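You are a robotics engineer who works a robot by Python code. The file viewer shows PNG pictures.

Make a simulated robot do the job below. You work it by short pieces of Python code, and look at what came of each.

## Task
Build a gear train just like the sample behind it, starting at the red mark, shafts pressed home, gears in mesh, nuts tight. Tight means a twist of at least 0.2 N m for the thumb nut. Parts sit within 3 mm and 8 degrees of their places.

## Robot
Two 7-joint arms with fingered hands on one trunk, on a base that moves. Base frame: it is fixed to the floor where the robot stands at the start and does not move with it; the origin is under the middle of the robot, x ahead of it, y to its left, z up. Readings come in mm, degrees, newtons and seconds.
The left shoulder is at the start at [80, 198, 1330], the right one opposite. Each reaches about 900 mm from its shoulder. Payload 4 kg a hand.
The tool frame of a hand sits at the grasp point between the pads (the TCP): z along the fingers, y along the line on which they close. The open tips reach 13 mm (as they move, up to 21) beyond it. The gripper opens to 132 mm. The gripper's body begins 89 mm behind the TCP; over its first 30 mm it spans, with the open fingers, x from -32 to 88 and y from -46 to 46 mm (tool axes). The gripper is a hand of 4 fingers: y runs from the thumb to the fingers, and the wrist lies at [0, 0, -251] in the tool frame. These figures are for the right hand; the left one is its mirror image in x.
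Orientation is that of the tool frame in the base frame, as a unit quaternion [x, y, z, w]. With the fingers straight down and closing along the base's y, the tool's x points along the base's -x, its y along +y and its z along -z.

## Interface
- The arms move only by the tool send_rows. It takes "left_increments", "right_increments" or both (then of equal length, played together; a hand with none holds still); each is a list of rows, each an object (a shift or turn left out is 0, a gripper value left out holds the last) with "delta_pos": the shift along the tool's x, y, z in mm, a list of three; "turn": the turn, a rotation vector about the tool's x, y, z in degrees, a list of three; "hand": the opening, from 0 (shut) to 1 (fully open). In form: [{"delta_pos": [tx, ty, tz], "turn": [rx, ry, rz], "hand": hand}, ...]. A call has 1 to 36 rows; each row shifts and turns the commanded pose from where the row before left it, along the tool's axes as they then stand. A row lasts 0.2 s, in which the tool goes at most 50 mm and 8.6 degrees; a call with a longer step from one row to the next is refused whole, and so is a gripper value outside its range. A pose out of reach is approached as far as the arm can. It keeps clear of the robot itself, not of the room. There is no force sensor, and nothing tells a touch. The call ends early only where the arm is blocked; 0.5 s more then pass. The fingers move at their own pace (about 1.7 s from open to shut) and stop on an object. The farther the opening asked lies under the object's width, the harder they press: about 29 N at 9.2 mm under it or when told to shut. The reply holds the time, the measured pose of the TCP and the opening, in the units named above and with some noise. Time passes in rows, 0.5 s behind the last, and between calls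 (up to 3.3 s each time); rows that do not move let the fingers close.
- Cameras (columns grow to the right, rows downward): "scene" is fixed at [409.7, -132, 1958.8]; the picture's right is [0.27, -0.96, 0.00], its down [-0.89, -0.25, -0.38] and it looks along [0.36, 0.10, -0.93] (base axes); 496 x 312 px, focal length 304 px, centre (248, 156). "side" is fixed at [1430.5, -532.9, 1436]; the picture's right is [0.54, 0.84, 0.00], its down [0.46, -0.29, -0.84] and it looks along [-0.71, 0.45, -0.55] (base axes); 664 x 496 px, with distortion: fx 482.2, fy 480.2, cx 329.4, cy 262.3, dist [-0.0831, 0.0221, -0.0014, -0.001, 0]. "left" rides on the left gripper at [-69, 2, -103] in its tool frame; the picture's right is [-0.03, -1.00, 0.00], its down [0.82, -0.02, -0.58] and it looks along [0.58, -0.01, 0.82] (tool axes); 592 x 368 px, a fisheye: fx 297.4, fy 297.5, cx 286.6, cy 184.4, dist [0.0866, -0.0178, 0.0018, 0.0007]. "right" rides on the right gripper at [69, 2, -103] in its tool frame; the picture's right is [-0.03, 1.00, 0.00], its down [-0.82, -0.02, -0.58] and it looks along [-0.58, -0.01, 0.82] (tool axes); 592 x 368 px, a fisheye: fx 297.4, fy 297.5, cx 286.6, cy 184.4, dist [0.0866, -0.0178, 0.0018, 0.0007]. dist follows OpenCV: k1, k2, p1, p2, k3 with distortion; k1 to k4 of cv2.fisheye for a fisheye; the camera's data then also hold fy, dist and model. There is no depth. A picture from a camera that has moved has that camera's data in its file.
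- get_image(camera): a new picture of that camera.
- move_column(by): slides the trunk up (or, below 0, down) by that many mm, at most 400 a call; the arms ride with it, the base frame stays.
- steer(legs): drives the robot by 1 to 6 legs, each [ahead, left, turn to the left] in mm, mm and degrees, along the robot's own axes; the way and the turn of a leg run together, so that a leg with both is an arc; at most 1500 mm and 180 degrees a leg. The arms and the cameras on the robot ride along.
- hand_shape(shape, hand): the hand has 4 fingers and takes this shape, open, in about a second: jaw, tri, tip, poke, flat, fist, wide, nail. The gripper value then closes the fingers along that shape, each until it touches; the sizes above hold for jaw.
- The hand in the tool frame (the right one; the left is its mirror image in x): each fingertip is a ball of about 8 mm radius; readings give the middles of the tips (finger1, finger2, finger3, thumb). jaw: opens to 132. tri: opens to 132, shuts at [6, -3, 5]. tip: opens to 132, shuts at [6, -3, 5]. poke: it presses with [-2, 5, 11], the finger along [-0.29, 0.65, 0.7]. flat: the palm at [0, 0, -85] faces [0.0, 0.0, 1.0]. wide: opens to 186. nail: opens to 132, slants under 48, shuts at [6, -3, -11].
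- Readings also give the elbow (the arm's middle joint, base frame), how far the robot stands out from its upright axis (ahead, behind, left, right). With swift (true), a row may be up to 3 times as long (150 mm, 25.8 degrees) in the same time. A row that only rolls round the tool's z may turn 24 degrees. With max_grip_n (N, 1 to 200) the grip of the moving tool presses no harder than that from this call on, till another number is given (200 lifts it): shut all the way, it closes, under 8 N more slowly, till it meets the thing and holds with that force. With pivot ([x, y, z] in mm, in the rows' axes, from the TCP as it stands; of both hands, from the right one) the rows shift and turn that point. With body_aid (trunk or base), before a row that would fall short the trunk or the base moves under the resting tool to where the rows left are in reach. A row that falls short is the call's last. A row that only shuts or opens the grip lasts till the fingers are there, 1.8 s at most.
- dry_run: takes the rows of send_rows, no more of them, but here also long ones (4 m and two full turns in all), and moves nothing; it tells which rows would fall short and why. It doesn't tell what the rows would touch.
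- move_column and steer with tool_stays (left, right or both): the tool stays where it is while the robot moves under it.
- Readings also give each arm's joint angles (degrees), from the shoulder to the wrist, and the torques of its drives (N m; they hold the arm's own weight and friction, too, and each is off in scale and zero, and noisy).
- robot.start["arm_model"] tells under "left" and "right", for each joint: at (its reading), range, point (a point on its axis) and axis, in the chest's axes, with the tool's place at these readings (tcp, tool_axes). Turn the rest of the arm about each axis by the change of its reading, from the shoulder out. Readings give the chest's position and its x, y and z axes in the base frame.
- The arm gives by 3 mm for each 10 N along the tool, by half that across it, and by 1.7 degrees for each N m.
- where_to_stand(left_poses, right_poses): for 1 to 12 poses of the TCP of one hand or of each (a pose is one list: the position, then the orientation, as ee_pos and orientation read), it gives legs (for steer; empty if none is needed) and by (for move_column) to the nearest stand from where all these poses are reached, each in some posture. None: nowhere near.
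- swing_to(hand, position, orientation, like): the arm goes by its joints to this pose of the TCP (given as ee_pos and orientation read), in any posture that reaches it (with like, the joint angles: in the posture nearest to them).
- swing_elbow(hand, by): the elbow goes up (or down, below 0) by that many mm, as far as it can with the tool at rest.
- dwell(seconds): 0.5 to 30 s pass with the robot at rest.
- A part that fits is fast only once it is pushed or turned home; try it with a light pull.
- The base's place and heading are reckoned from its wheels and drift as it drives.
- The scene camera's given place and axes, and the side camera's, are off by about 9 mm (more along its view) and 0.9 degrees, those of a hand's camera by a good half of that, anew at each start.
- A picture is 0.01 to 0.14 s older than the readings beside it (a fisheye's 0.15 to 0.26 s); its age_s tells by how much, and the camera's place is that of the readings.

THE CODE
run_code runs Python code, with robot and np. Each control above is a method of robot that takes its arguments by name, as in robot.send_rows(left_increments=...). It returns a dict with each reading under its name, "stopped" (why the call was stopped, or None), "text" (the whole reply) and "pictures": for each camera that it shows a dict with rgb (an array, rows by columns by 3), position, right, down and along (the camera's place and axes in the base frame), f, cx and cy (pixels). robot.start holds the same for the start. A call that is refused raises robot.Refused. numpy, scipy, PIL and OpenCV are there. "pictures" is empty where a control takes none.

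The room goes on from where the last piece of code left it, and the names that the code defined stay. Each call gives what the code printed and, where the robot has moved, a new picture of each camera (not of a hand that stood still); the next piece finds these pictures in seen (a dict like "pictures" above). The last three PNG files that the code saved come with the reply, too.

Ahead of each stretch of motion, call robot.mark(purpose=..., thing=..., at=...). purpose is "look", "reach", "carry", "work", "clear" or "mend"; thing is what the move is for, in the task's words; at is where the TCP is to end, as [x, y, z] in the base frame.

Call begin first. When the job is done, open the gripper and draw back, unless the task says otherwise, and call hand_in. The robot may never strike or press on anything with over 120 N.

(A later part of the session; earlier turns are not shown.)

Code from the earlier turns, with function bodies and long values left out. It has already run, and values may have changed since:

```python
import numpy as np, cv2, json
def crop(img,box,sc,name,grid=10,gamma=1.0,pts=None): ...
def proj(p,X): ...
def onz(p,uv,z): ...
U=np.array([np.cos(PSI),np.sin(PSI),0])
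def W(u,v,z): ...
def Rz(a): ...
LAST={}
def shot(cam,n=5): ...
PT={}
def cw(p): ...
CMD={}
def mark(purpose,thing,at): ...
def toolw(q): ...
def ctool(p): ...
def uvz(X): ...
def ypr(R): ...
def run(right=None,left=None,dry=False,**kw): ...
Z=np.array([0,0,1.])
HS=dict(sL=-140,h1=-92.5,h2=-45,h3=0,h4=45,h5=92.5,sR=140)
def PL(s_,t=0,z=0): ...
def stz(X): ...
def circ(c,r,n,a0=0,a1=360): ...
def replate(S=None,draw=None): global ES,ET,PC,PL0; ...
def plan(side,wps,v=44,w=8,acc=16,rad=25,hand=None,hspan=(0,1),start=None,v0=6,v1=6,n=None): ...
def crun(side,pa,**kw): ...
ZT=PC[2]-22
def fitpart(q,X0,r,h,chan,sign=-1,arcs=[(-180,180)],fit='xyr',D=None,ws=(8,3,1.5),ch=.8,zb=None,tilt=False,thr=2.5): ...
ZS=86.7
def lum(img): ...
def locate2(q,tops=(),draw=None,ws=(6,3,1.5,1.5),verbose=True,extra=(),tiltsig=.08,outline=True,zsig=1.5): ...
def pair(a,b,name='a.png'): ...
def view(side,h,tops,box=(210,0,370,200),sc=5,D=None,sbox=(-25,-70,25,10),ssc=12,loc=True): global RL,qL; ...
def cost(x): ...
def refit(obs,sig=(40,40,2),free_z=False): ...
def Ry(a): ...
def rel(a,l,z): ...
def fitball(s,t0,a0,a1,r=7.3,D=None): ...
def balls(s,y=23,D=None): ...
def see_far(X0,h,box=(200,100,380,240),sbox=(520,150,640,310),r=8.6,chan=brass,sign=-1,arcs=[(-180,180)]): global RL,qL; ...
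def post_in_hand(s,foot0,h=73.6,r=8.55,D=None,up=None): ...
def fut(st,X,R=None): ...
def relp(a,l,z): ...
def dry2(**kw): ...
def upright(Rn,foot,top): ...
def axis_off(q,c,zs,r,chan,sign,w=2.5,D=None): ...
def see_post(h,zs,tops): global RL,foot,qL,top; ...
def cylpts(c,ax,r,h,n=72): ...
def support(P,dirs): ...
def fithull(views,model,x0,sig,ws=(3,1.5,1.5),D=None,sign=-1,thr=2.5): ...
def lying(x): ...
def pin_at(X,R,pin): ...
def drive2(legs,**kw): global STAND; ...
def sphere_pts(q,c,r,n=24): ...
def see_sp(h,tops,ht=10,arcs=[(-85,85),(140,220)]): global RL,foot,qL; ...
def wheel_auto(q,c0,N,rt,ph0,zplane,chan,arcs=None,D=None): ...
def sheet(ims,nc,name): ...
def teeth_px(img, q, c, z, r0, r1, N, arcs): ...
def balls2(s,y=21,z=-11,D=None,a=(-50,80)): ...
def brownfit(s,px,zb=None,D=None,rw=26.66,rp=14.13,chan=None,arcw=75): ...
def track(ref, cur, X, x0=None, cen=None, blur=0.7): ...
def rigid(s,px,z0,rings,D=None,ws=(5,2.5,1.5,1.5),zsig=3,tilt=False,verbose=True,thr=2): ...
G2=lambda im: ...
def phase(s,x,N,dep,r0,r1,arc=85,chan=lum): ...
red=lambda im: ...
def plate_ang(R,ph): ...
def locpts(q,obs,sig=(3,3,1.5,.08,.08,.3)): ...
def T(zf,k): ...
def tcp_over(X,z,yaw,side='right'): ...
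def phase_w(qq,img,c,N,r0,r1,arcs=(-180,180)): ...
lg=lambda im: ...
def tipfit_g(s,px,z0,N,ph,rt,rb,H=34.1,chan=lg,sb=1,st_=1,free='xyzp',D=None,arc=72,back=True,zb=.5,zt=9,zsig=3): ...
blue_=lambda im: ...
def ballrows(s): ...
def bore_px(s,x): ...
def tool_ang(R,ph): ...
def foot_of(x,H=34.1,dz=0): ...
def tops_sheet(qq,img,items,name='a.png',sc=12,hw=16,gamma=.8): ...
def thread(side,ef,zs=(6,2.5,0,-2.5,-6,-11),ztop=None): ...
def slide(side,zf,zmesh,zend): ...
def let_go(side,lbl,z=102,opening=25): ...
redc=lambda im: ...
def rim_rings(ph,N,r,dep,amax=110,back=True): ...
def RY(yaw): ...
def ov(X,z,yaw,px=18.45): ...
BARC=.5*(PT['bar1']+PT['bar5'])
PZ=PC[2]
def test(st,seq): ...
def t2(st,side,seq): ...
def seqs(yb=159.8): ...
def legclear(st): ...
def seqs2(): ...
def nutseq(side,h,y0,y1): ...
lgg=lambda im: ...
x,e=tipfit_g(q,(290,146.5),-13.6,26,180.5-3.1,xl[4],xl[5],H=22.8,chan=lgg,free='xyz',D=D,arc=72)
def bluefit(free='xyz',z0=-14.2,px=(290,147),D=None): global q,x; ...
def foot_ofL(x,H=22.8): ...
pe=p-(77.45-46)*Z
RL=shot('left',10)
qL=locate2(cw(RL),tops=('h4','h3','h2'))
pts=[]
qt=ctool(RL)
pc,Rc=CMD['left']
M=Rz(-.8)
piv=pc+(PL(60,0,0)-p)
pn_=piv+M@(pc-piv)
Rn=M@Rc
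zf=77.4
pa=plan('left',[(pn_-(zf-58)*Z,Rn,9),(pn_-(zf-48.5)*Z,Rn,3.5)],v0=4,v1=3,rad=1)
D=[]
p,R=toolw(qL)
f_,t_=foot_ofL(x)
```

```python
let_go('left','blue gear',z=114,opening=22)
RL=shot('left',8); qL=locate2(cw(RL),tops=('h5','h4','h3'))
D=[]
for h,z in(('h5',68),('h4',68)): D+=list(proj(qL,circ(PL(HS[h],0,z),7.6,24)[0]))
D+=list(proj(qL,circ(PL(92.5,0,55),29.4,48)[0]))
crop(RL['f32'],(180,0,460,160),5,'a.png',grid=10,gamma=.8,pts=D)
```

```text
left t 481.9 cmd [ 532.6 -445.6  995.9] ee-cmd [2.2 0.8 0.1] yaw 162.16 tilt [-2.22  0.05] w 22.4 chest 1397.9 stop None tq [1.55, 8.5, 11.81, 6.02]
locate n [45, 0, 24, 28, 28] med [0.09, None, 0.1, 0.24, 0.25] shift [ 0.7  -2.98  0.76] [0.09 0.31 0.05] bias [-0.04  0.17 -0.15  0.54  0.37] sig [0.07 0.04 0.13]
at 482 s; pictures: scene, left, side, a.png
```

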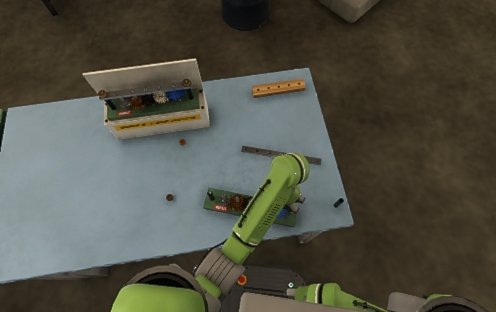

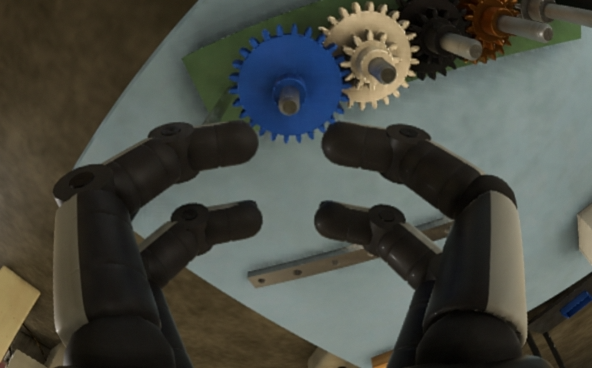

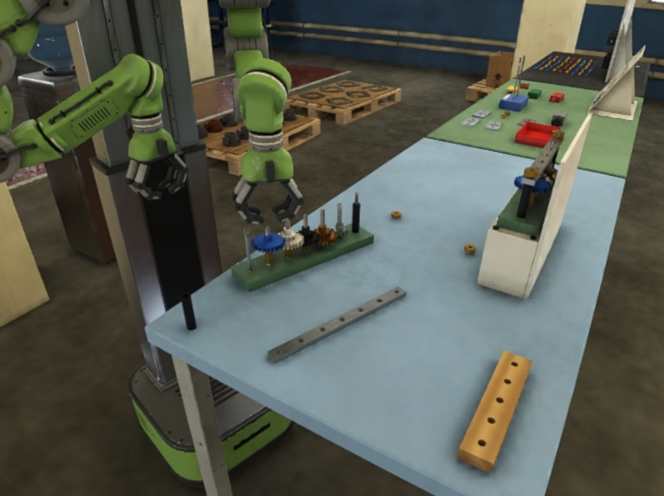

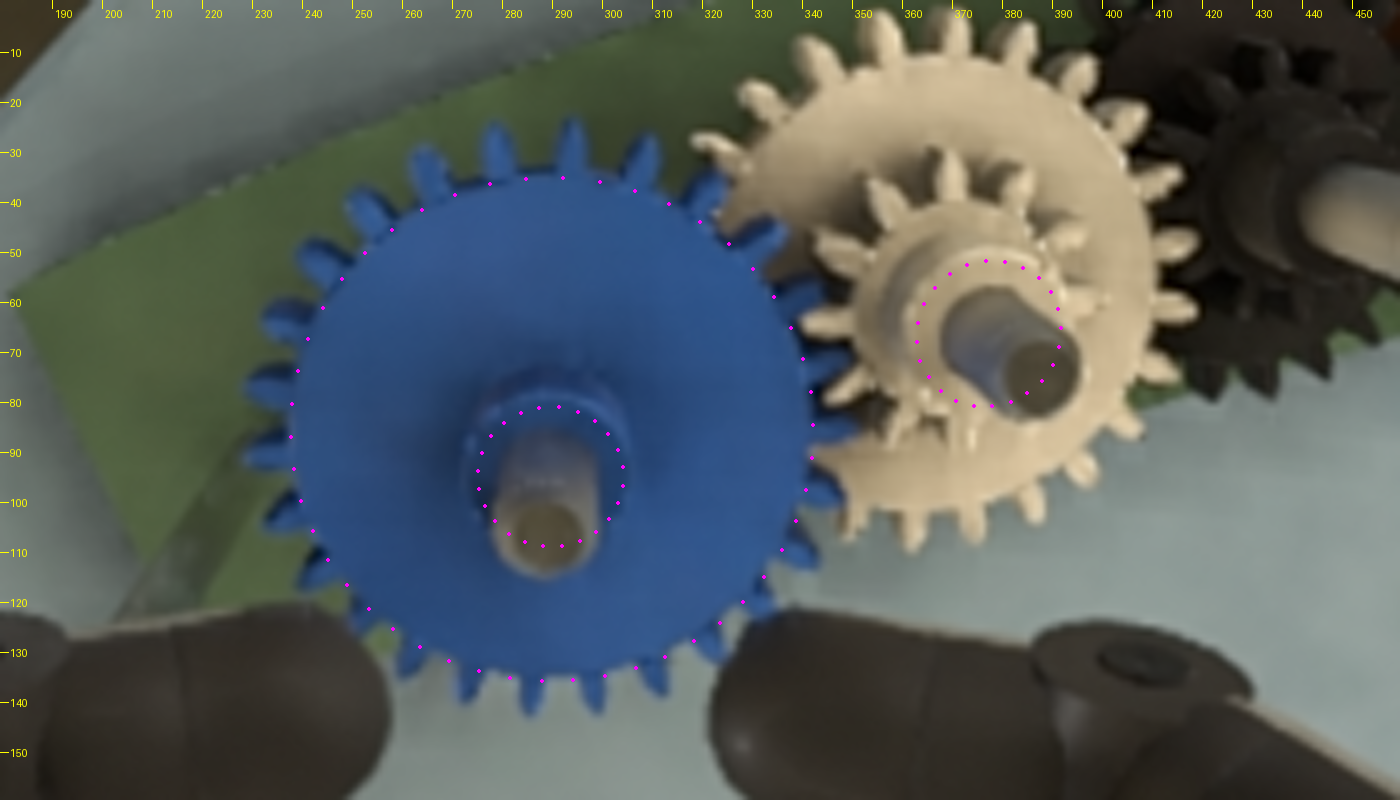

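```python
S=shot('side',12); C=shot('scene',12)
replate(cw(S))
pair(crop(C['f32'],(80,55,220,145),7,None,grid=10,gamma=.8),crop(S['f32'],(480,120,590,250),6,None,grid=10,gamma=.8))
crop(RL['f32'],(235,205,460,300),6,'b.png',grid=10,gamma=.8)
print({k:uvz(v) if np.ndim(v)==1 and len(v)==3 else v for k,v in PT.items()})
print(uvz(BARC))
```

```text
plate moved [-0.14 -0.31  0.02] res 0.14
{'h1': array([ 582.7, -258.2,  881.9]), 'h2': array([ 566.1, -302.7,  881.9]), 'h3': array([ 550.2, -344.9,  881.8]), 'h4': array([ 534.6, -386.9,  881.9]), 'h5': array([ 517.9, -431.5,  881.9]), 'sLb': array([ 599. , -213.3,  882.5]), 'sLt': array([ 599.4, -214.1,  981.7]), 'sRb': array([ 502. , -476.5,  882.9]), 'sRt': array([ 501.7, -476.2,  981.9]), 'cFL': array([ 643.1, -203.3,  881.8]), 'cFR': array([ 527.8, -512.1,  881.9]), 'cNR': array([ 457.9, -485.1,  881.9]), 'cNL': array([ 572.9, -177. ,  881.9]), 'post1': array([ 509.3, -652.8,  933.7]), 'blue': array([744.3, -98.8, 882.3]), 'brown': array([ 806.6, -269.6,  859.9]), 'white': array([ 921.2, -395. ,  894. ]), 'black': array([1052. , -316.9,  895.2]), 'grey': array([ 932.3, -620.5,  881.9]), 'sp40': array([808.6, -21.6, 902.5]), 'sp30': array([ 717.6, -268.1,  891.9]), 'sp20': array([ 840.8, -361.3,  881.4]), 'sp10': array([ 932.3, -312.4,  869.9]), 'nutA': array([ 854.6, -124.9,  874. ]), 'nutB': array([639.5, -60. , 873.5]), 'bar1': array([ 782.1, -366.6,  870.2]), 'bar2': array([ 765.6, -411.2,  870.3]), 'sh1': array([1035.5, -463. ,  969.1]), 'sh2': array([1034.9, -506.5,  969.9]), 'sh3': array([1035. , -550.5,  969.5]), 'sh4': array([1034.5, -595. ,  969.7]), 'sh5': array([1034.4, -638.3,  969.2]), 'sh5c': array([1035.3, -638.4,  883.9]), 'rkNL': array([1059. , -439.5,  882.2]), 'rkFR': array([1059.5, -661.3,  881.3]), 'SnutR':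 array([ 955.1, -197.9, 1110.4]), 'SnutL': array([ 959.7,   80.7, 1110. ]), 'wallR': array([1008.3, -241.8, 1148.5]), 'wallL': array([1012.9,  125. , 1150. ]), 'boxNR': array([ 909.1, -239.4,  861.3]), 'screwNR': array([ 920. , -230.8,  993.6]), 'screwFR': array([ 991. , -232.1,  993.7]), 'bar3': array([ 749.1, -455.9,  870.5]), 'bar4': array([ 733.4, -497.8,  870.9]), 'bar5': array([ 717.7, -539.7,  871.5]), 'sp10b': array([1096. , -324.5,  868.9]), 'post2': array([1044. ,  -80. ,  933.9])}
[ 749.9 -453.2  870.9]
at 482 s; pictures: a.png, b.png
```

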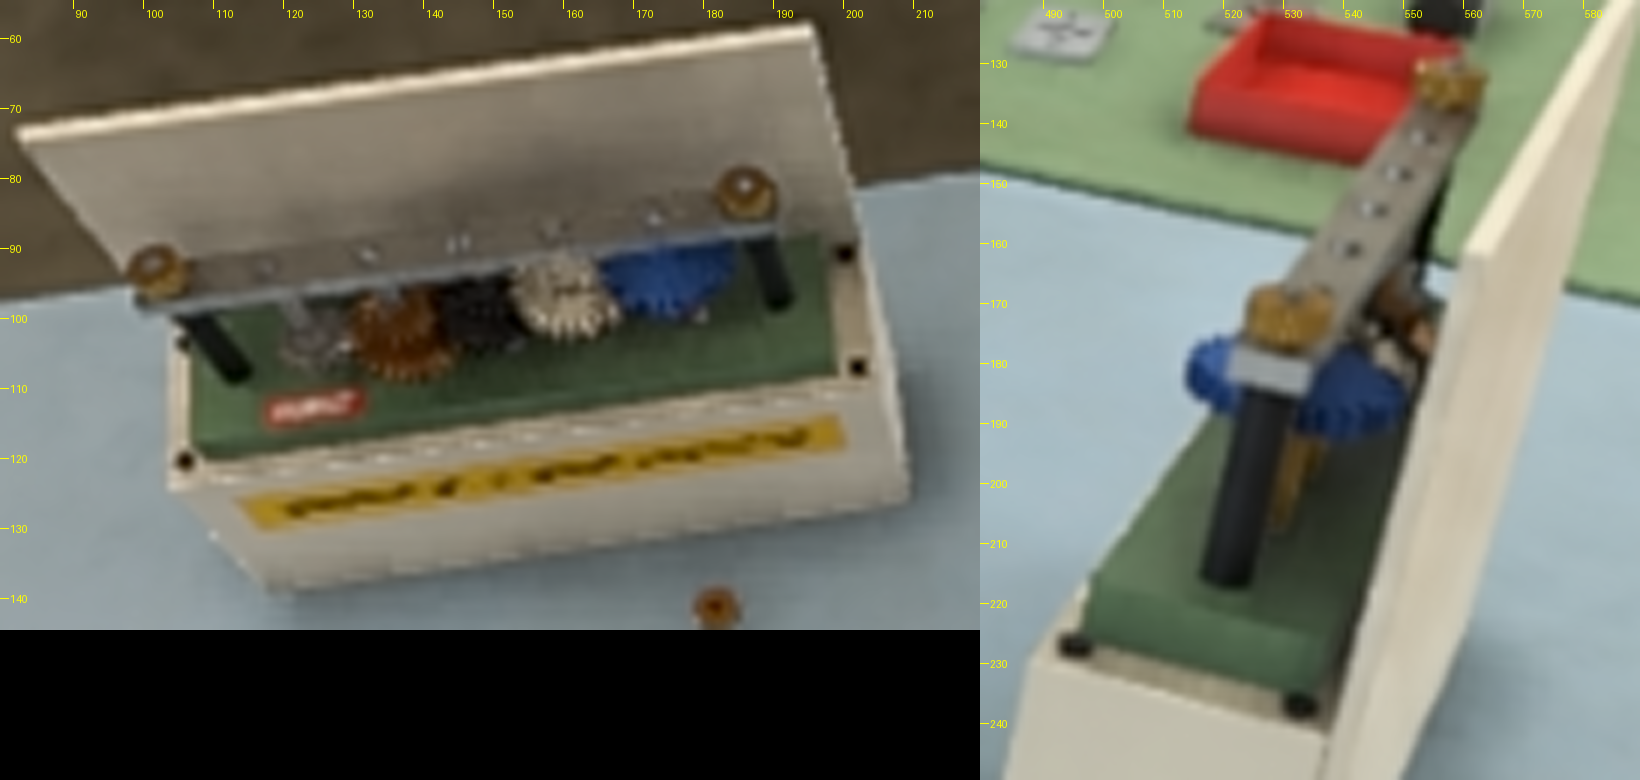

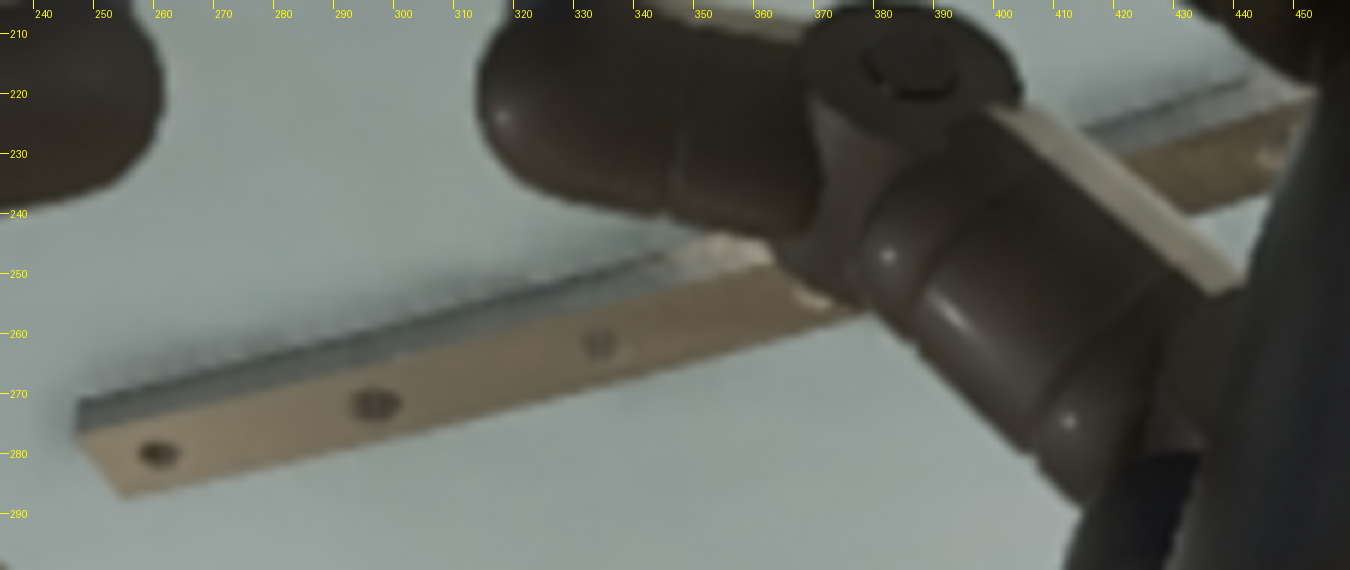

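```python
am=robot.start['arm_model']
for s_ in('left','right'):
    print(s_,[ (j['range']) for j in am[s_]['joints']] if 'joints' in am[s_] else am[s_])
    print(LAST[s_+'_joint angles'] if s_+'_joint angles' in LAST else [k for k in LAST if s_ in k])
print(uvz(CMD['right'][0]),ypr(CMD['right'][1]))
P1=PT['post1']
for yw in (27.8,):
    print('post near',dry2(right=[ov(P1,990,yw),ov(P1,917,yw),ov(P1,1050,yw),ov(PL(140),PZ+170,yw),ov(PL(140),PZ+56,yw),ov(PL(140),PZ+115,yw),(np.r_[BARC[:2],950],RY(95)),(np.r_[BARC[:2],858],RY(95)),(np.r_[BARC[:2],1000],RY(95)),(PL(0,0,115),RY(93.8)),(PL(0,0,72),RY(93.8))]))
print(uvz(cw(S)['position']))
```

```text
left {'at': [-13.1, -52.92, 95.11, 75.57, 107.06, 162.57, -149.84], 'range': [[-107.0, 107.0], [-66.0, 124.0], [-26.0, 95.0], [2.0, 147.0], [-164.0, 164.0], [-164.0, 164.0], [-172.0, 172.0]], 'point': [[78.9, 197.7, 100.2], [79.0, 197.7, 0.2], [-51.4, 228.0, -101.2], [84.5, 196.4, -201.3], [185.0, 173.0, -187.6], [363.8, 131.4, -90.9], [363.8, 131.4, -160.9]], 'axis': [[-0.0007, 0.0001, 1.0], [-0.2266, -0.974, -0.0001], [-0.2266, -0.974, -0.0001], [-0.2266, -0.974, -0.0001], [-0.8616, 0.2005, -0.4663], [-0.7494, 0.4352, 0.4991], [-0.0011, 0.0005, 1.0]], 'slides': [False, False, False, False, False, False, False], 'tcp': [364.0, 131.3, -342.2], 'tool_axes': [[-1.0, -0.0002, -0.0011], [-0.0002, 1.0, -0.0005], [0.0011, -0.0005, -1.0]]}
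[-30.5, -23.8, 70.9, 66.6, 116.1, 154.5, 28.0]
right {'at': [-1.49, -62.96, 94.97, 85.37, 108.29, 161.22, 19.79], 'range': [[-107.0, 107.0], [-66.0, 124.0], [-26.0, 95.0], [2.0, 147.0], [-164.0, 164.0], [-164.0, 164.0], [-172.0, 172.0]], 'point': [[78.9, -197.4, 100.3], [79.0, -197.4, 0.2], [-70.5, -201.3, -76.2], [49.1, -198.2, -199.5], [152.4, -195.5, -186.5], [336.5, -190.7, -90.9], [336.5, -190.7, -160.9]], 'axis': [[0.0007, -0.0001, -1.0], [0.0259, -0.9997, 0.0001], [0.0259, -0.9997, 0.0001], [0.0259, -0.9997, 0.0001], [0.8873, 0.0231, 0.4606], [0.8153, 0.293, -0.4994], [0.0009, -0.0001, -1.0]], 'slides': [False, False, False, False, False, False, False], 'tcp': [336.7, -190.8, -342.3], 'tool_axes': [[-1.0, 0.0001, -0.0009], [0.0001, 1.0, -0.0001], [0.0009, -0.0001, -1.0]]}
[-75.2, -54.4, 29.8, 140.3, 113.7, 155.3, 91.7]
[ 236.4 -455.4  983.7] yaw 17.13 tilt [0.07 0.16]
post near right hand would fall short: row 4, 5, 6, 7, 8, 9, 10, 11 (row 4: the arm would meet the other arm; short by 53.0 mm and 0.0 degrees; no clear posture reaches the last pose from here; it does with the base 0.0 mm ahead and -100.0 to the left and the trunk moved by -150.0; with body_aid the robot looks for a place from which the 
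[ 1067.6 -1091.5  1432.4]
at 482 s; pictures: scene, side
```

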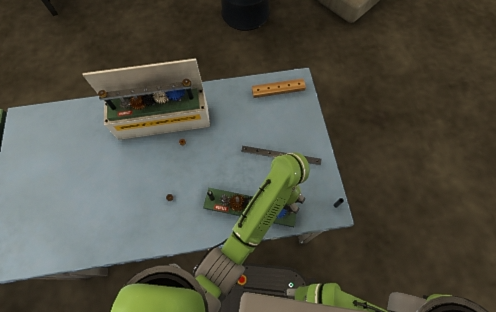

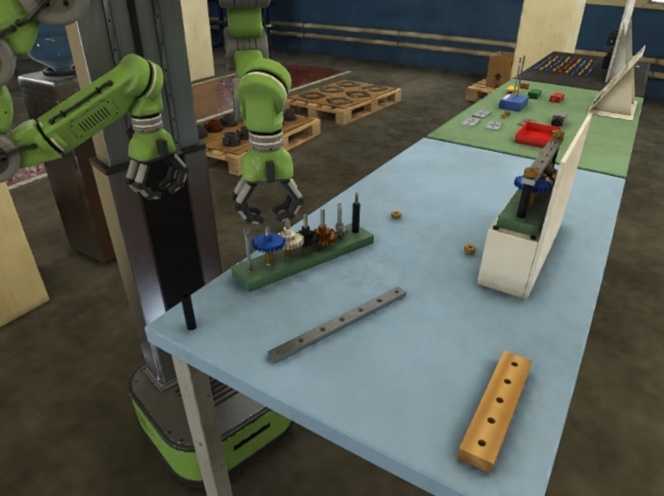

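```python
NB=PT['nutB']; parkL=(np.r_[NB[:2],1005],RY(104))
for yw in (27.8,):
    print('post near',dry2(left=[parkL],right=[ov(P1,990,yw),ov(P1,917,yw),ov(P1,1050,yw),ov(PL(140),PZ+170,yw),ov(PL(140),PZ+56,yw),ov(PL(140),PZ+115,yw),(np.r_[BARC[:2],950],RY(95)),(np.r_[BARC[:2],858],RY(95)),(np.r_[BARC[:2],1000],RY(95)),(PL(0,0,115),RY(93.8)),(PL(0,0,72),RY(93.8))]))
paR=plan('right',[ov(P1,985,27.8),ov(P1,948,27.8)+(14,)],v=40,acc=12,rad=45,hand=32/132,hspan=(0,.6),v1=5)
pl,Rl=CMD['left']
paL=plan('left',[(pl+(parkL[0]-pl)*.12+12*Z,Rl),parkL],v=40,acc=12,hand=50/132,hspan=(.3,.9))
print(len(paR),len(paL))
n=max(len(paR),len(paL))
paR=plan('right',[ov(P1,985,27.8),ov(P1,948,27.8)+(14,)],v=40,acc=12,rad=45,hand=32/132,hspan=(0,.6),v1=5,n=n)
paL=plan('left',[(pl+(parkL[0]-pl)*.12+12*Z,Rl),parkL],v=40,acc=12,hand=50/132,hspan=(.3,.9),n=n)
print(run(right=paR,left=paL,dry=True))
print([uvz(p).round(0).tolist() for p,_,_ in paR])
```

```text
post near left hand would fall short: row 1 (row 1: the arm would meet the robot's body; short by 171.0 mm and 24.0 degrees; another posture of the arm reaches the last pose; with body_aid the robot looks for a place from which the rows are in reach)
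14 13
left hand would fall short: row 8 (row 8: the arm would meet the robot's body; short by 6.0 mm and 1.0 degrees; another posture of the arm reaches the last pose; with body_aid the robot looks for a place from which the rows are in reach)
[[245.0, -461.0, 984.0], [263.0, -473.0, 984.0], [290.0, -492.0, 984.0], [322.0, -513.0, 984.0], [354.0, -535.0, 984.0], [386.0, -556.0, 984.0], [417.0, -578.0, 984.0], [449.0, -599.0, 985.0], [481.0, -620.0, 985.0], [505.0, -637.0, 984.0], [520.0, -646.0, 980.0], [527.0, -652.0, 971.0], [528.0, -652.0, 958.0], [528.0, -652.0, 948.0]]
at 482 s; pictures: scene, side
```

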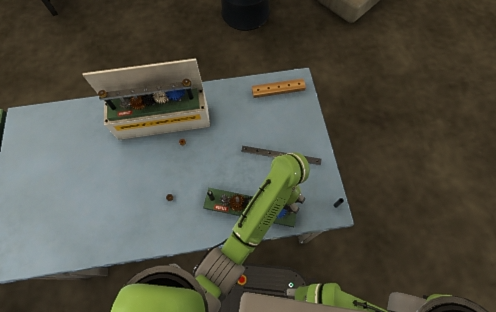

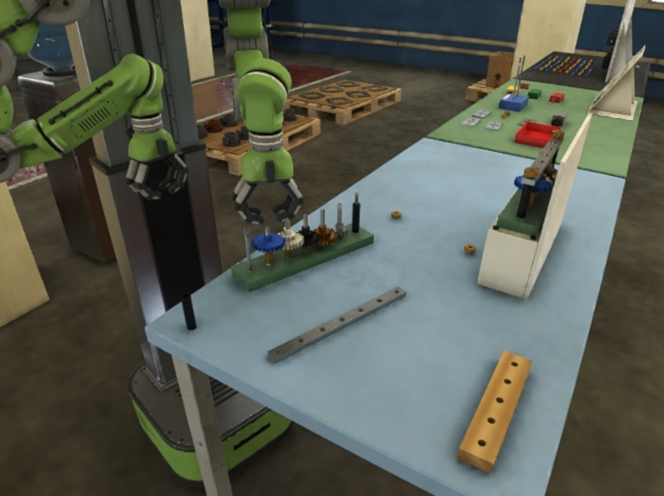

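```python
mid=(W(680,-260,1010),RY(135))
print(dry2(left=[mid,parkL]))
for z in(120,100,80):
    print(z,'sL',dry2(left=[(W(680,-260,1010),RY(162)),(PL(-140,0,z),RY(162))])[:150])
print('sR',dry2(left=[(PL(140,0,115),RY(162)),(PL(140,0,80),RY(162))]+[(PL(140,0,80),RY(y)) for y in(230,295,200,100,0,-40)])[:200])
print('post near',dry2(left=[mid,parkL],right=[ov(P1,990,yw),ov(P1,917,yw),ov(P1,1050,yw),ov(PL(140),PZ+170,yw),ov(PL(140),PZ+56,yw),ov(PL(140),PZ+115,yw),(np.r_[BARC[:2],950],RY(95)),(np.r_[BARC[:2],858],RY(95)),(np.r_[BARC[:2],1000],RY(95)),(PL(0,0,115),RY(93.8)),(PL(0,0,72),RY(93.8))]))
```

```text
every row is in reach
120 sL every row is in reach
100 sL every row is in reach
80 sL every row is in reach
sR every row is in reach
post near every row is in reach
at 482 s; pictures: scene, side
```

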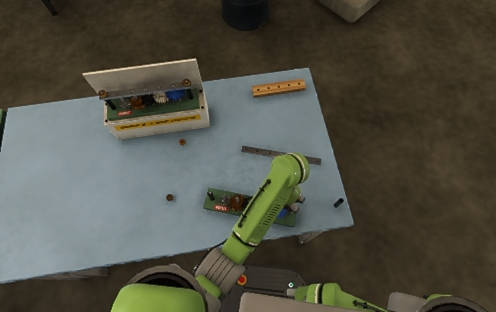

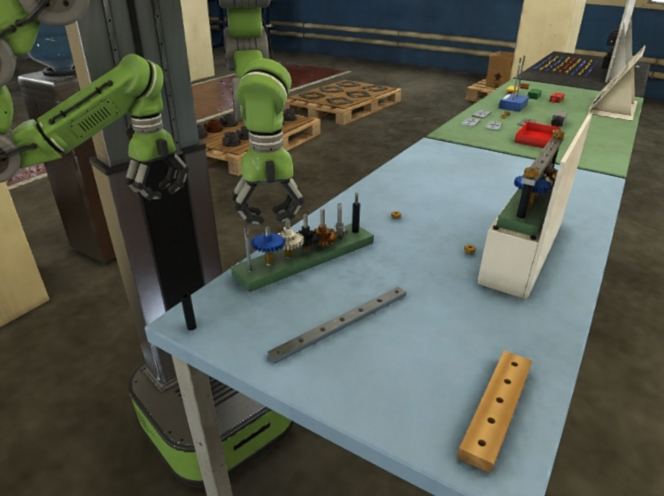

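```python
pl,Rl=CMD['left']
def both(n=None):
    paR=plan('right',[ov(P1,985,27.8),ov(P1,948,27.8)+(14,)],v=40,acc=12,rad=45,hand=32/132,hspan=(0,.6),v1=5,n=n)
    paL=plan('left',[(W(562,-390,1006),RY(152)),(W(650,-230,1008),RY(126)),parkL],v=42,acc=12,rad=80,hand=50/132,hspan=(.3,.9),n=n)
    return paR,paL
paR,paL=both(); paR,paL=both(max(len(paR),len(paL)))
t=run(right=paR,left=paL,dry=True); print(len(paR),t); assert t.startswith('every')
mark('reach','second post',ov(P1,917,27.8)[0])
run(right=paR,left=paL)
side='right'
RL=shot('right',8); qL=cw(RL); D=[]; p,R=toolw(qL)
xp,qu=fitpart(qL,np.r_[P1[:2],ZT],8.55,73.6,lum(RL['f32']),fit='xyz',D=D,sign=1)
print('post',uvz(xp[:3]),qu,'in tool',(R.T@(xp[:3]-p)).round(2),'tool',uvz(p),ypr(R),LAST['right_fingertips'])
crop(RL['f32'],(230,50,350,170),8,'a.png',grid=10,gamma=.8,pts=D)
```

```text
14 every row is in reach
right t 485.8 cmd [ 527.7 -652.   948. ] ee-cmd [ 3.1 -0.2 -2.1] yaw 27.87 tilt [-0.03 -0.11] w 30.6 chest 1390.5 stop None tq [0.35, 7.46, 11.72, 6.29]
left t 485.8 cmd [ 639.5  -60.  1005. ] ee-cmd [ 3.2 -0.1  0.5] yaw 104.18 tilt [-0.16 -0.2 ] w 49.3 chest 1390.5 stop None tq [1.12, 8.07, 12.63, 6.59]
post [ 510.1 -654.6  862.5] (130, 0.17) in tool [20.13 -1.53 85.14] tool [ 530.1 -651.9  947.7] yaw 27.86 tilt [ 0.07 -0.15] [[17.6, 24.0, -10.9], [-18.6, 24.4, -10.4], [-18.1, -24.1, -11.2], [17.8, -22.7, -11.5]]
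at 486 s; pictures: scene, right, left, side, a.png
```

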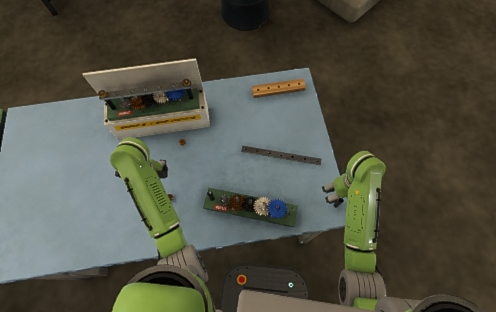

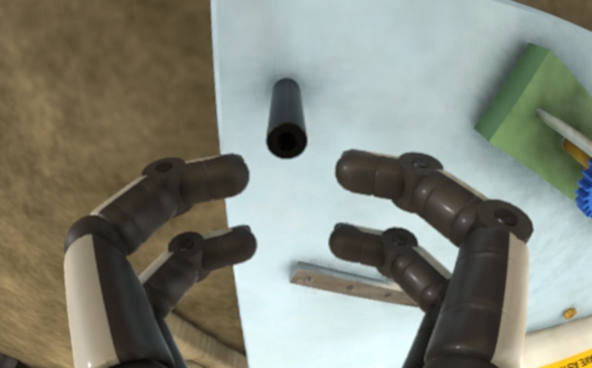

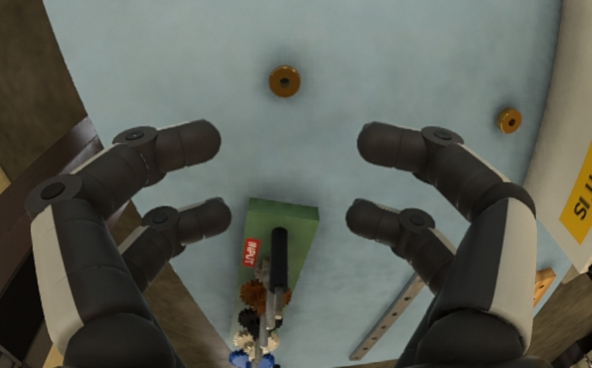

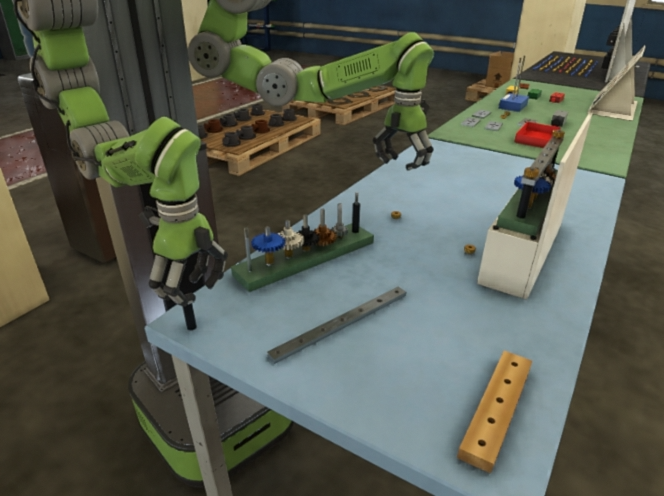

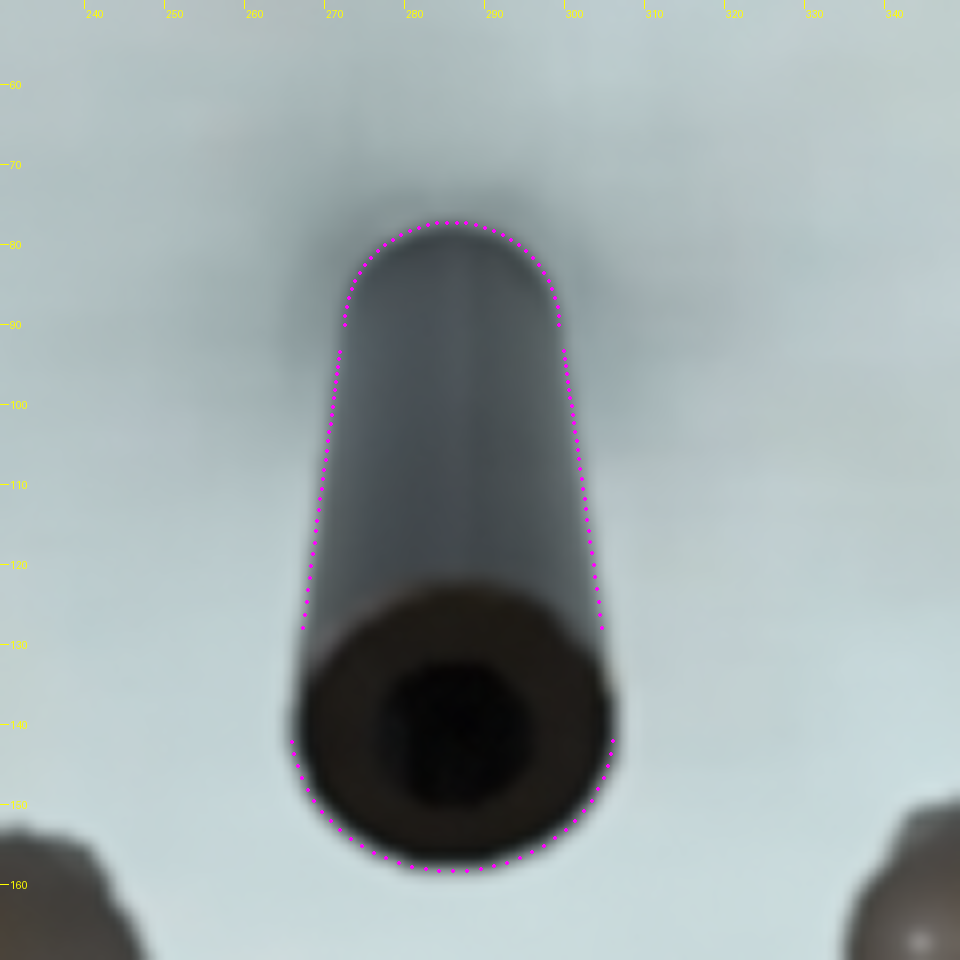

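```python
for fit in('xy','xyr','xyrh','xyzr'):
    xp,qu=fitpart(qL,np.r_[P1[:2],ZT],8.55,73.6,lum(RL['f32']),fit=fit,sign=1); print(fit,uvz(xp[:3]),xp[3:5].round(2),qu,(R.T@(xp[:3]-p)).round(2))
xp,qu=fitpart(qL,np.r_[P1[:2],ZT],8.55,73.6,lum(RL['f32']),fit='xyr',sign=1)
e=R.T@(xp[:3]-p); assert qu[1]<.4
pc,Rc=CMD['right']
tg=pc+Rc@np.array([e[0]-18.45,e[1]-.3,0]); tg[2]=pc[2]-(p[2]-(ZT+73.6-8-11))
print(uvz(tg))
crun('right',plan('right',[(np.r_[tg[:2],pc[2]-10],Rc),(tg,Rc)],v=12,v0=5,v1=4,rad=5,hand=25/132,hspan=(.2,1)))
RL=shot('right',8); qL=cw(RL); D=[]; p,R=toolw(qL)
for fit in('xyz','xyzr','xyr'):
    D=[]; xp,qu=fitpart(qL,np.r_[xp[:2],ZT],8.55,73.6,lum(RL['f32']),fit=fit,sign=1,D=D); print(fit,uvz(xp[:3]),xp[3:5].round(2),qu,(R.T@(xp[:3]-p)).round(2))
print(LAST['right_fingertips'])
crop(RL['f32'],(230,70,350,210),7,'a.png',grid=10,gamma=.8,pts=D)
```

```text
xy [ 511.1 -654.7  859.9] [ 8.55 73.6 ] (130, 0.42) [19.21 -1.71 87.78]
xyr [ 511.3 -654.5  859.9] [ 8.83 73.6 ] (130, 0.11) [18.96 -1.56 87.78]
xyrh [ 511.3 -654.5  859.9] [ 8.83 73.6 ] (130, 0.11) [18.96 -1.56 87.78]
xyzr [ 511.3 -654.5  859.9] [ 8.83 73.6 ] (130, 0.11) [18.95 -1.56 87.79]
[ 527.3 -653.8  914.8]
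right t 487.1 cmd [ 527.3 -653.8  914.8] ee-cmd [ 2.6  0.7 -3.3] yaw 27.87 tilt [-0.03 -0.11] w 23.2 chest 1390.5 stop None tq [0.58, 7.53, 11.34, 6.54]
xyz [ 509.8 -654.4  861.1] [ 8.55 73.6 ] (130, 0.18) [19.45 -0.17 52.25]
xyzr [ 511.5 -654.3  858.4] [ 8.91 73.6 ] (130, 0.1) [17.69 -0.16 54.92]
xyr [ 510.6 -654.4  859.9] [ 8.71 73.6 ] (130, 0.14) [18.64 -0.16 53.44]
[[18.1, 16.8, -11.4], [-18.1, 16.4, -11.6], [-18.5, -18.1, -12.7], [18.3, -18.8, -12.0]]
at 487 s; pictures: scene, right, side, a.png
```

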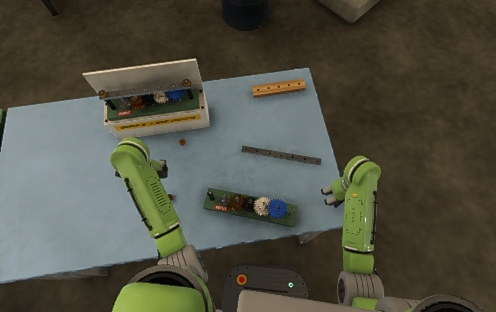

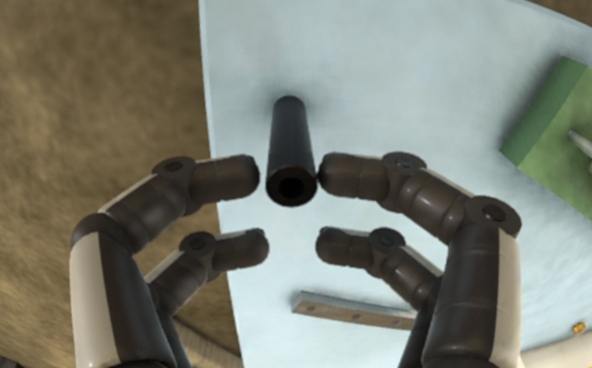

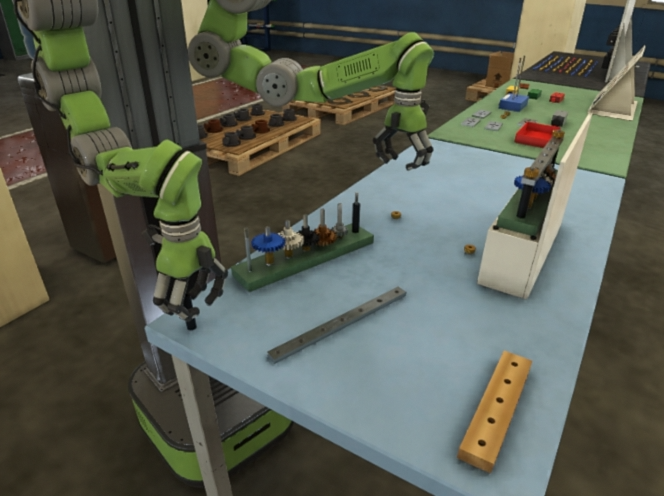

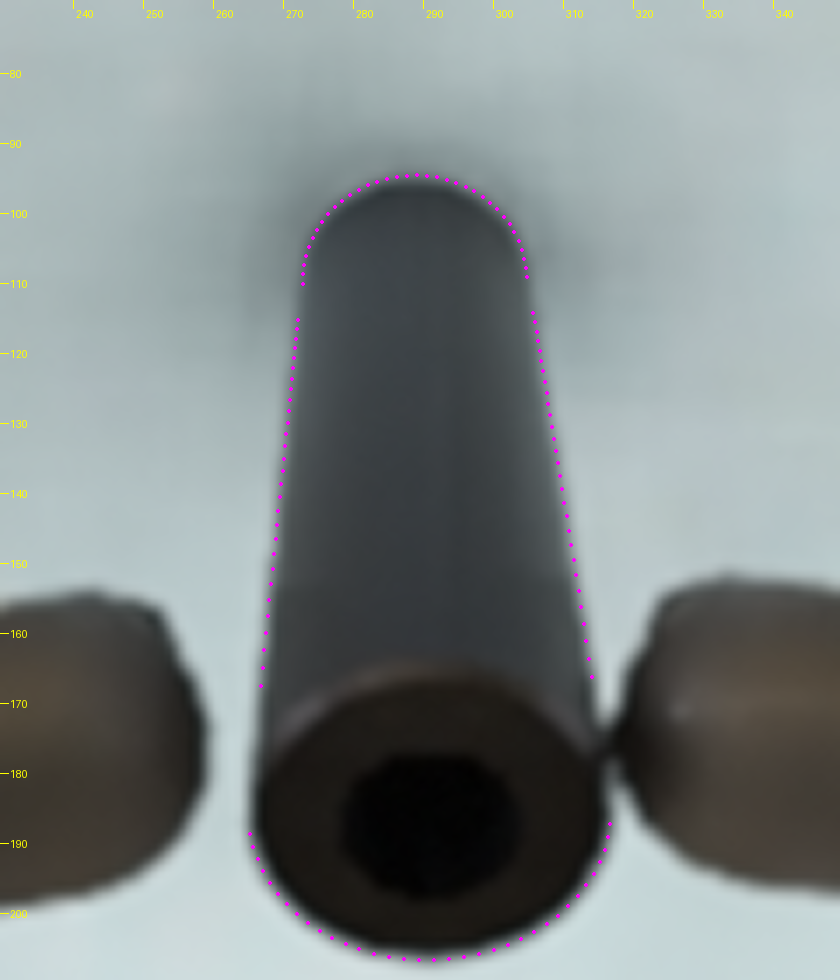

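```python
pc,Rc=CMD['right']; tg=pc+Rc@np.array([0,.7,0])
run(right=[(tg,Rc,6/132),(tg,Rc,None),(tg,Rc,None),(tg,Rc,None)],max_grip_n=5); print(LAST['right_fingertips'])
RL=shot('right',8); D=[]
def post_in_hand2(s,foot0,D=None):
    qq=cw(s); p,R=toolw(qq); X0=p+R@foot0
    x_,qu=fitpart(qq,X0,8.75,73.6,lum(s['f32']),fit='xyab',D=D,ws=(6,2,1.5),sign=1); ax=Z+np.r_[x_[5:7],0]; ax/=np.linalg.norm(ax)
    f_,t_=R.T@(x_[:3]-p),R.T@(x_[:3]+73.6*ax-p); print('post foot in tool',f_.round(2),'top',t_.round(2),'lean world',np.degrees(x_[5:7]).round(2),qu); return f_,t_,qu
foot,top,qu=post_in_hand2(RL,np.array([18.4,-.8,53.9]),D)
assert qu[1]<.4 and abs(top[0]-18.45)<1.3
mark('carry','second post',ov(PL(140),PZ+56,27.8)[0])
run(right=[(tg,Rc,None),(tg,Rc,None)]+[(tg+dz*Z,Rc,None) for dz in(2,6,11,16)],max_grip_n=14); print(LAST['right_fingertips'])
RL=shot('right',8); D=[]
foot,top,qu=post_in_hand2(RL,foot,D)
crop(RL['f32'],(230,70,350,210),7,'a.png',grid=10,gamma=.8,pts=D)
```

```text
right t 488.6 cmd [ 527.3 -653.1  914.8] ee-cmd [ 2.5  0.6 -3.6] yaw 27.87 tilt [-0.03 -0.11] w 11.0 chest 1390.5 stop None tq [0.72, 8.29, 11.82, 6.42]
[[18.6, 14.3, -11.0], [-17.9, 8.2, -13.0], [-17.5, -8.7, -13.3], [18.1, -15.9, -10.7]]
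post foot in tool [18.31 -0.8  53.9 ] top [ 18.25  -0.51 -19.7 ] lean world [-0.05  0.31] (124, 0.11)
right t 490.3 cmd [ 527.3 -653.1  930.8] ee-cmd [ 3.4 -0.1 -2.9] yaw 27.87 tilt [-0.05 -0.22] w 7.1 chest 1390.5 stop None tq [0.46, 8.59, 11.78, 6.31]
[[17.5, 14.6, -9.5], [-18.1, 6.1, -12.3], [-17.9, -7.1, -12.8], [18.2, -14.2, -10.0]]
post foot in tool [19.55 -0.25 53.9 ] top [ 19.3   -0.28 -19.7 ] lean world [0.04 0.07] (126, 0.08)
at 490 s; pictures: scene, right, side, a.png
```

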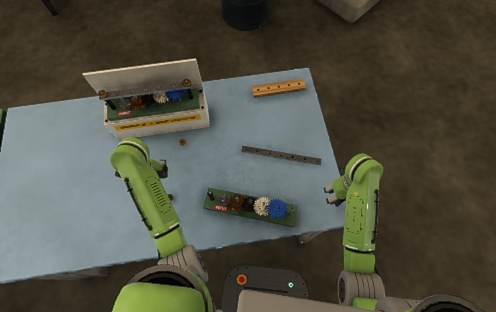

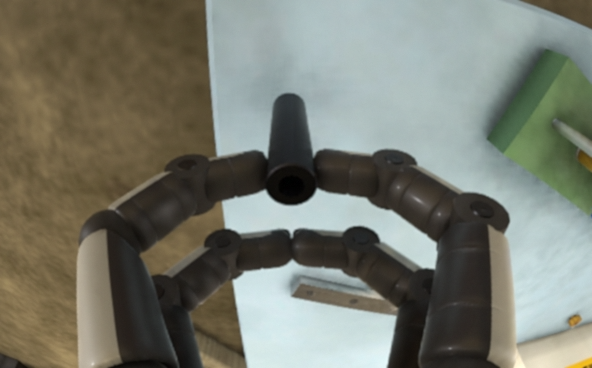

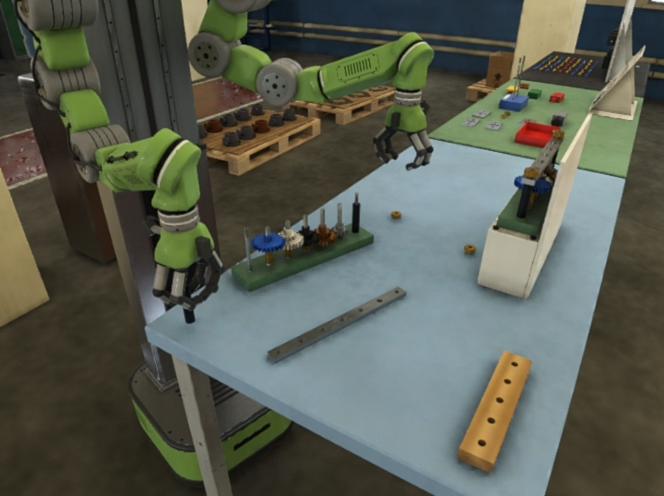

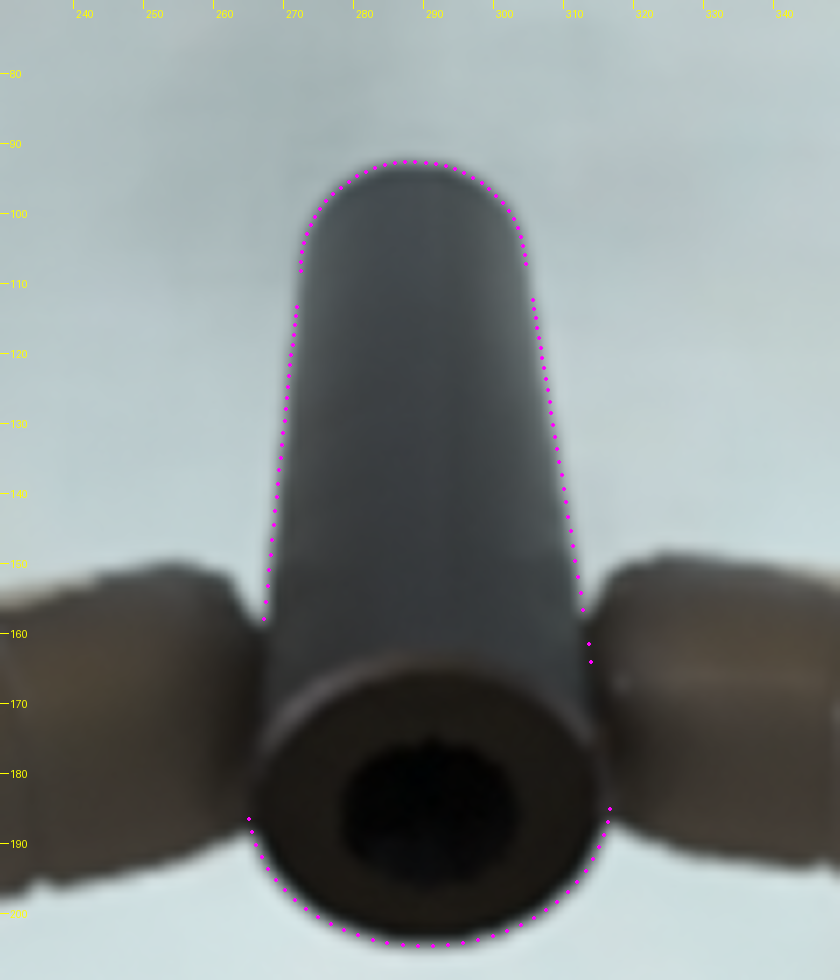

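```python
foot,top,qu=post_in_hand2(RL,foot+[0,0,1.1])
pc,Rc=CMD['right']; Rg=RY(27.8)
hov=PL(140,0,100+10)-Rg@foot; hov+=-2.0*U+1.0*Z
wps=[(np.r_[pc[:2]+(hov[:2]-pc[:2])*.25,hov[2]-15],Rg),(np.r_[pc[:2]+(hov[:2]-pc[:2])*.7,hov[2]+6],Rg),(hov,Rg,14)]
pa=plan('right',wps,v=32,acc=9,rad=40,v0=6,v1=4)
for p_,R_,h in pa: print(stz(p_+R_@foot).round(0),end=' ')
crun('right',pa)
RL=shot('right',8); D=[]
foot,top,qu=post_in_hand2(RL,foot,D)
qL=locate2(cw(RL),tops=('h5','h4','h3'),draw=D); p,R=toolw(qL)
print('foot',stz(p+R@foot)-[140,0,0],'top',stz(p+R@top)-[140,0,0])
D+=list(proj(qL,np.array([PL(140,0,z) for z in range(0,101,10)])))
S=shot('side',12); c=proj(cw(S),PL(140,0,100))[0]
pair(crop(RL['f32'],(230,0,500,210),4,None,grid=10,gamma=.8,pts=D),crop(S['f32'],(c[0]-20,c[1]-30,c[0]+20,c[1]+20),16,None,grid=5,gamma=.8))
```

```text
post foot in tool [19.27 -0.24 55.  ] top [ 18.32  -0.28 -18.6 ] lean world [0.53 0.32] (126, 0.08)
[300.  69.   2.] [294.  67.  18.] [285.  63.  40.] [274.  58.  67.] [257.  50.  90.] [234.  40. 104.] [211.  29. 111.] [195.  22. 114.] [183.  17. 115.] [171.  12. 115.] [159.   6. 113.] [147.   1. 112.] [141.  -2. 111.] right t 493.4 cmd [ 519.2 -474.8 1047.9] ee-cmd [ 4.6  1.6 -1.8] yaw 27.98 tilt [0. 0.] w 7.6 chest 1394.4 stop None tq [0.9, 7.39, 12.89, 6.39]
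post foot in tool [18.68  0.59 55.  ] top [ 18.71  -0.59 -18.59] lean world [ 0.39 -0.93] (126, 0.13)
locate n [58, 34, 28, 28, 27] med [0.1, 0.1, 0.1, 0.28, 0.2] shift [-0.02 -0.81 -1.86] [0.15 0.16 0.21] bias [-0.11  0.18 -0.35  0.22 -0.24] sig [0.14 0.12 0.19]
foot [-2.5700e+00  8.0000e-02  1.0764e+02] top [ -1.13   0.68 181.23]
at 493 s; pictures: scene, right, side, a.png
```

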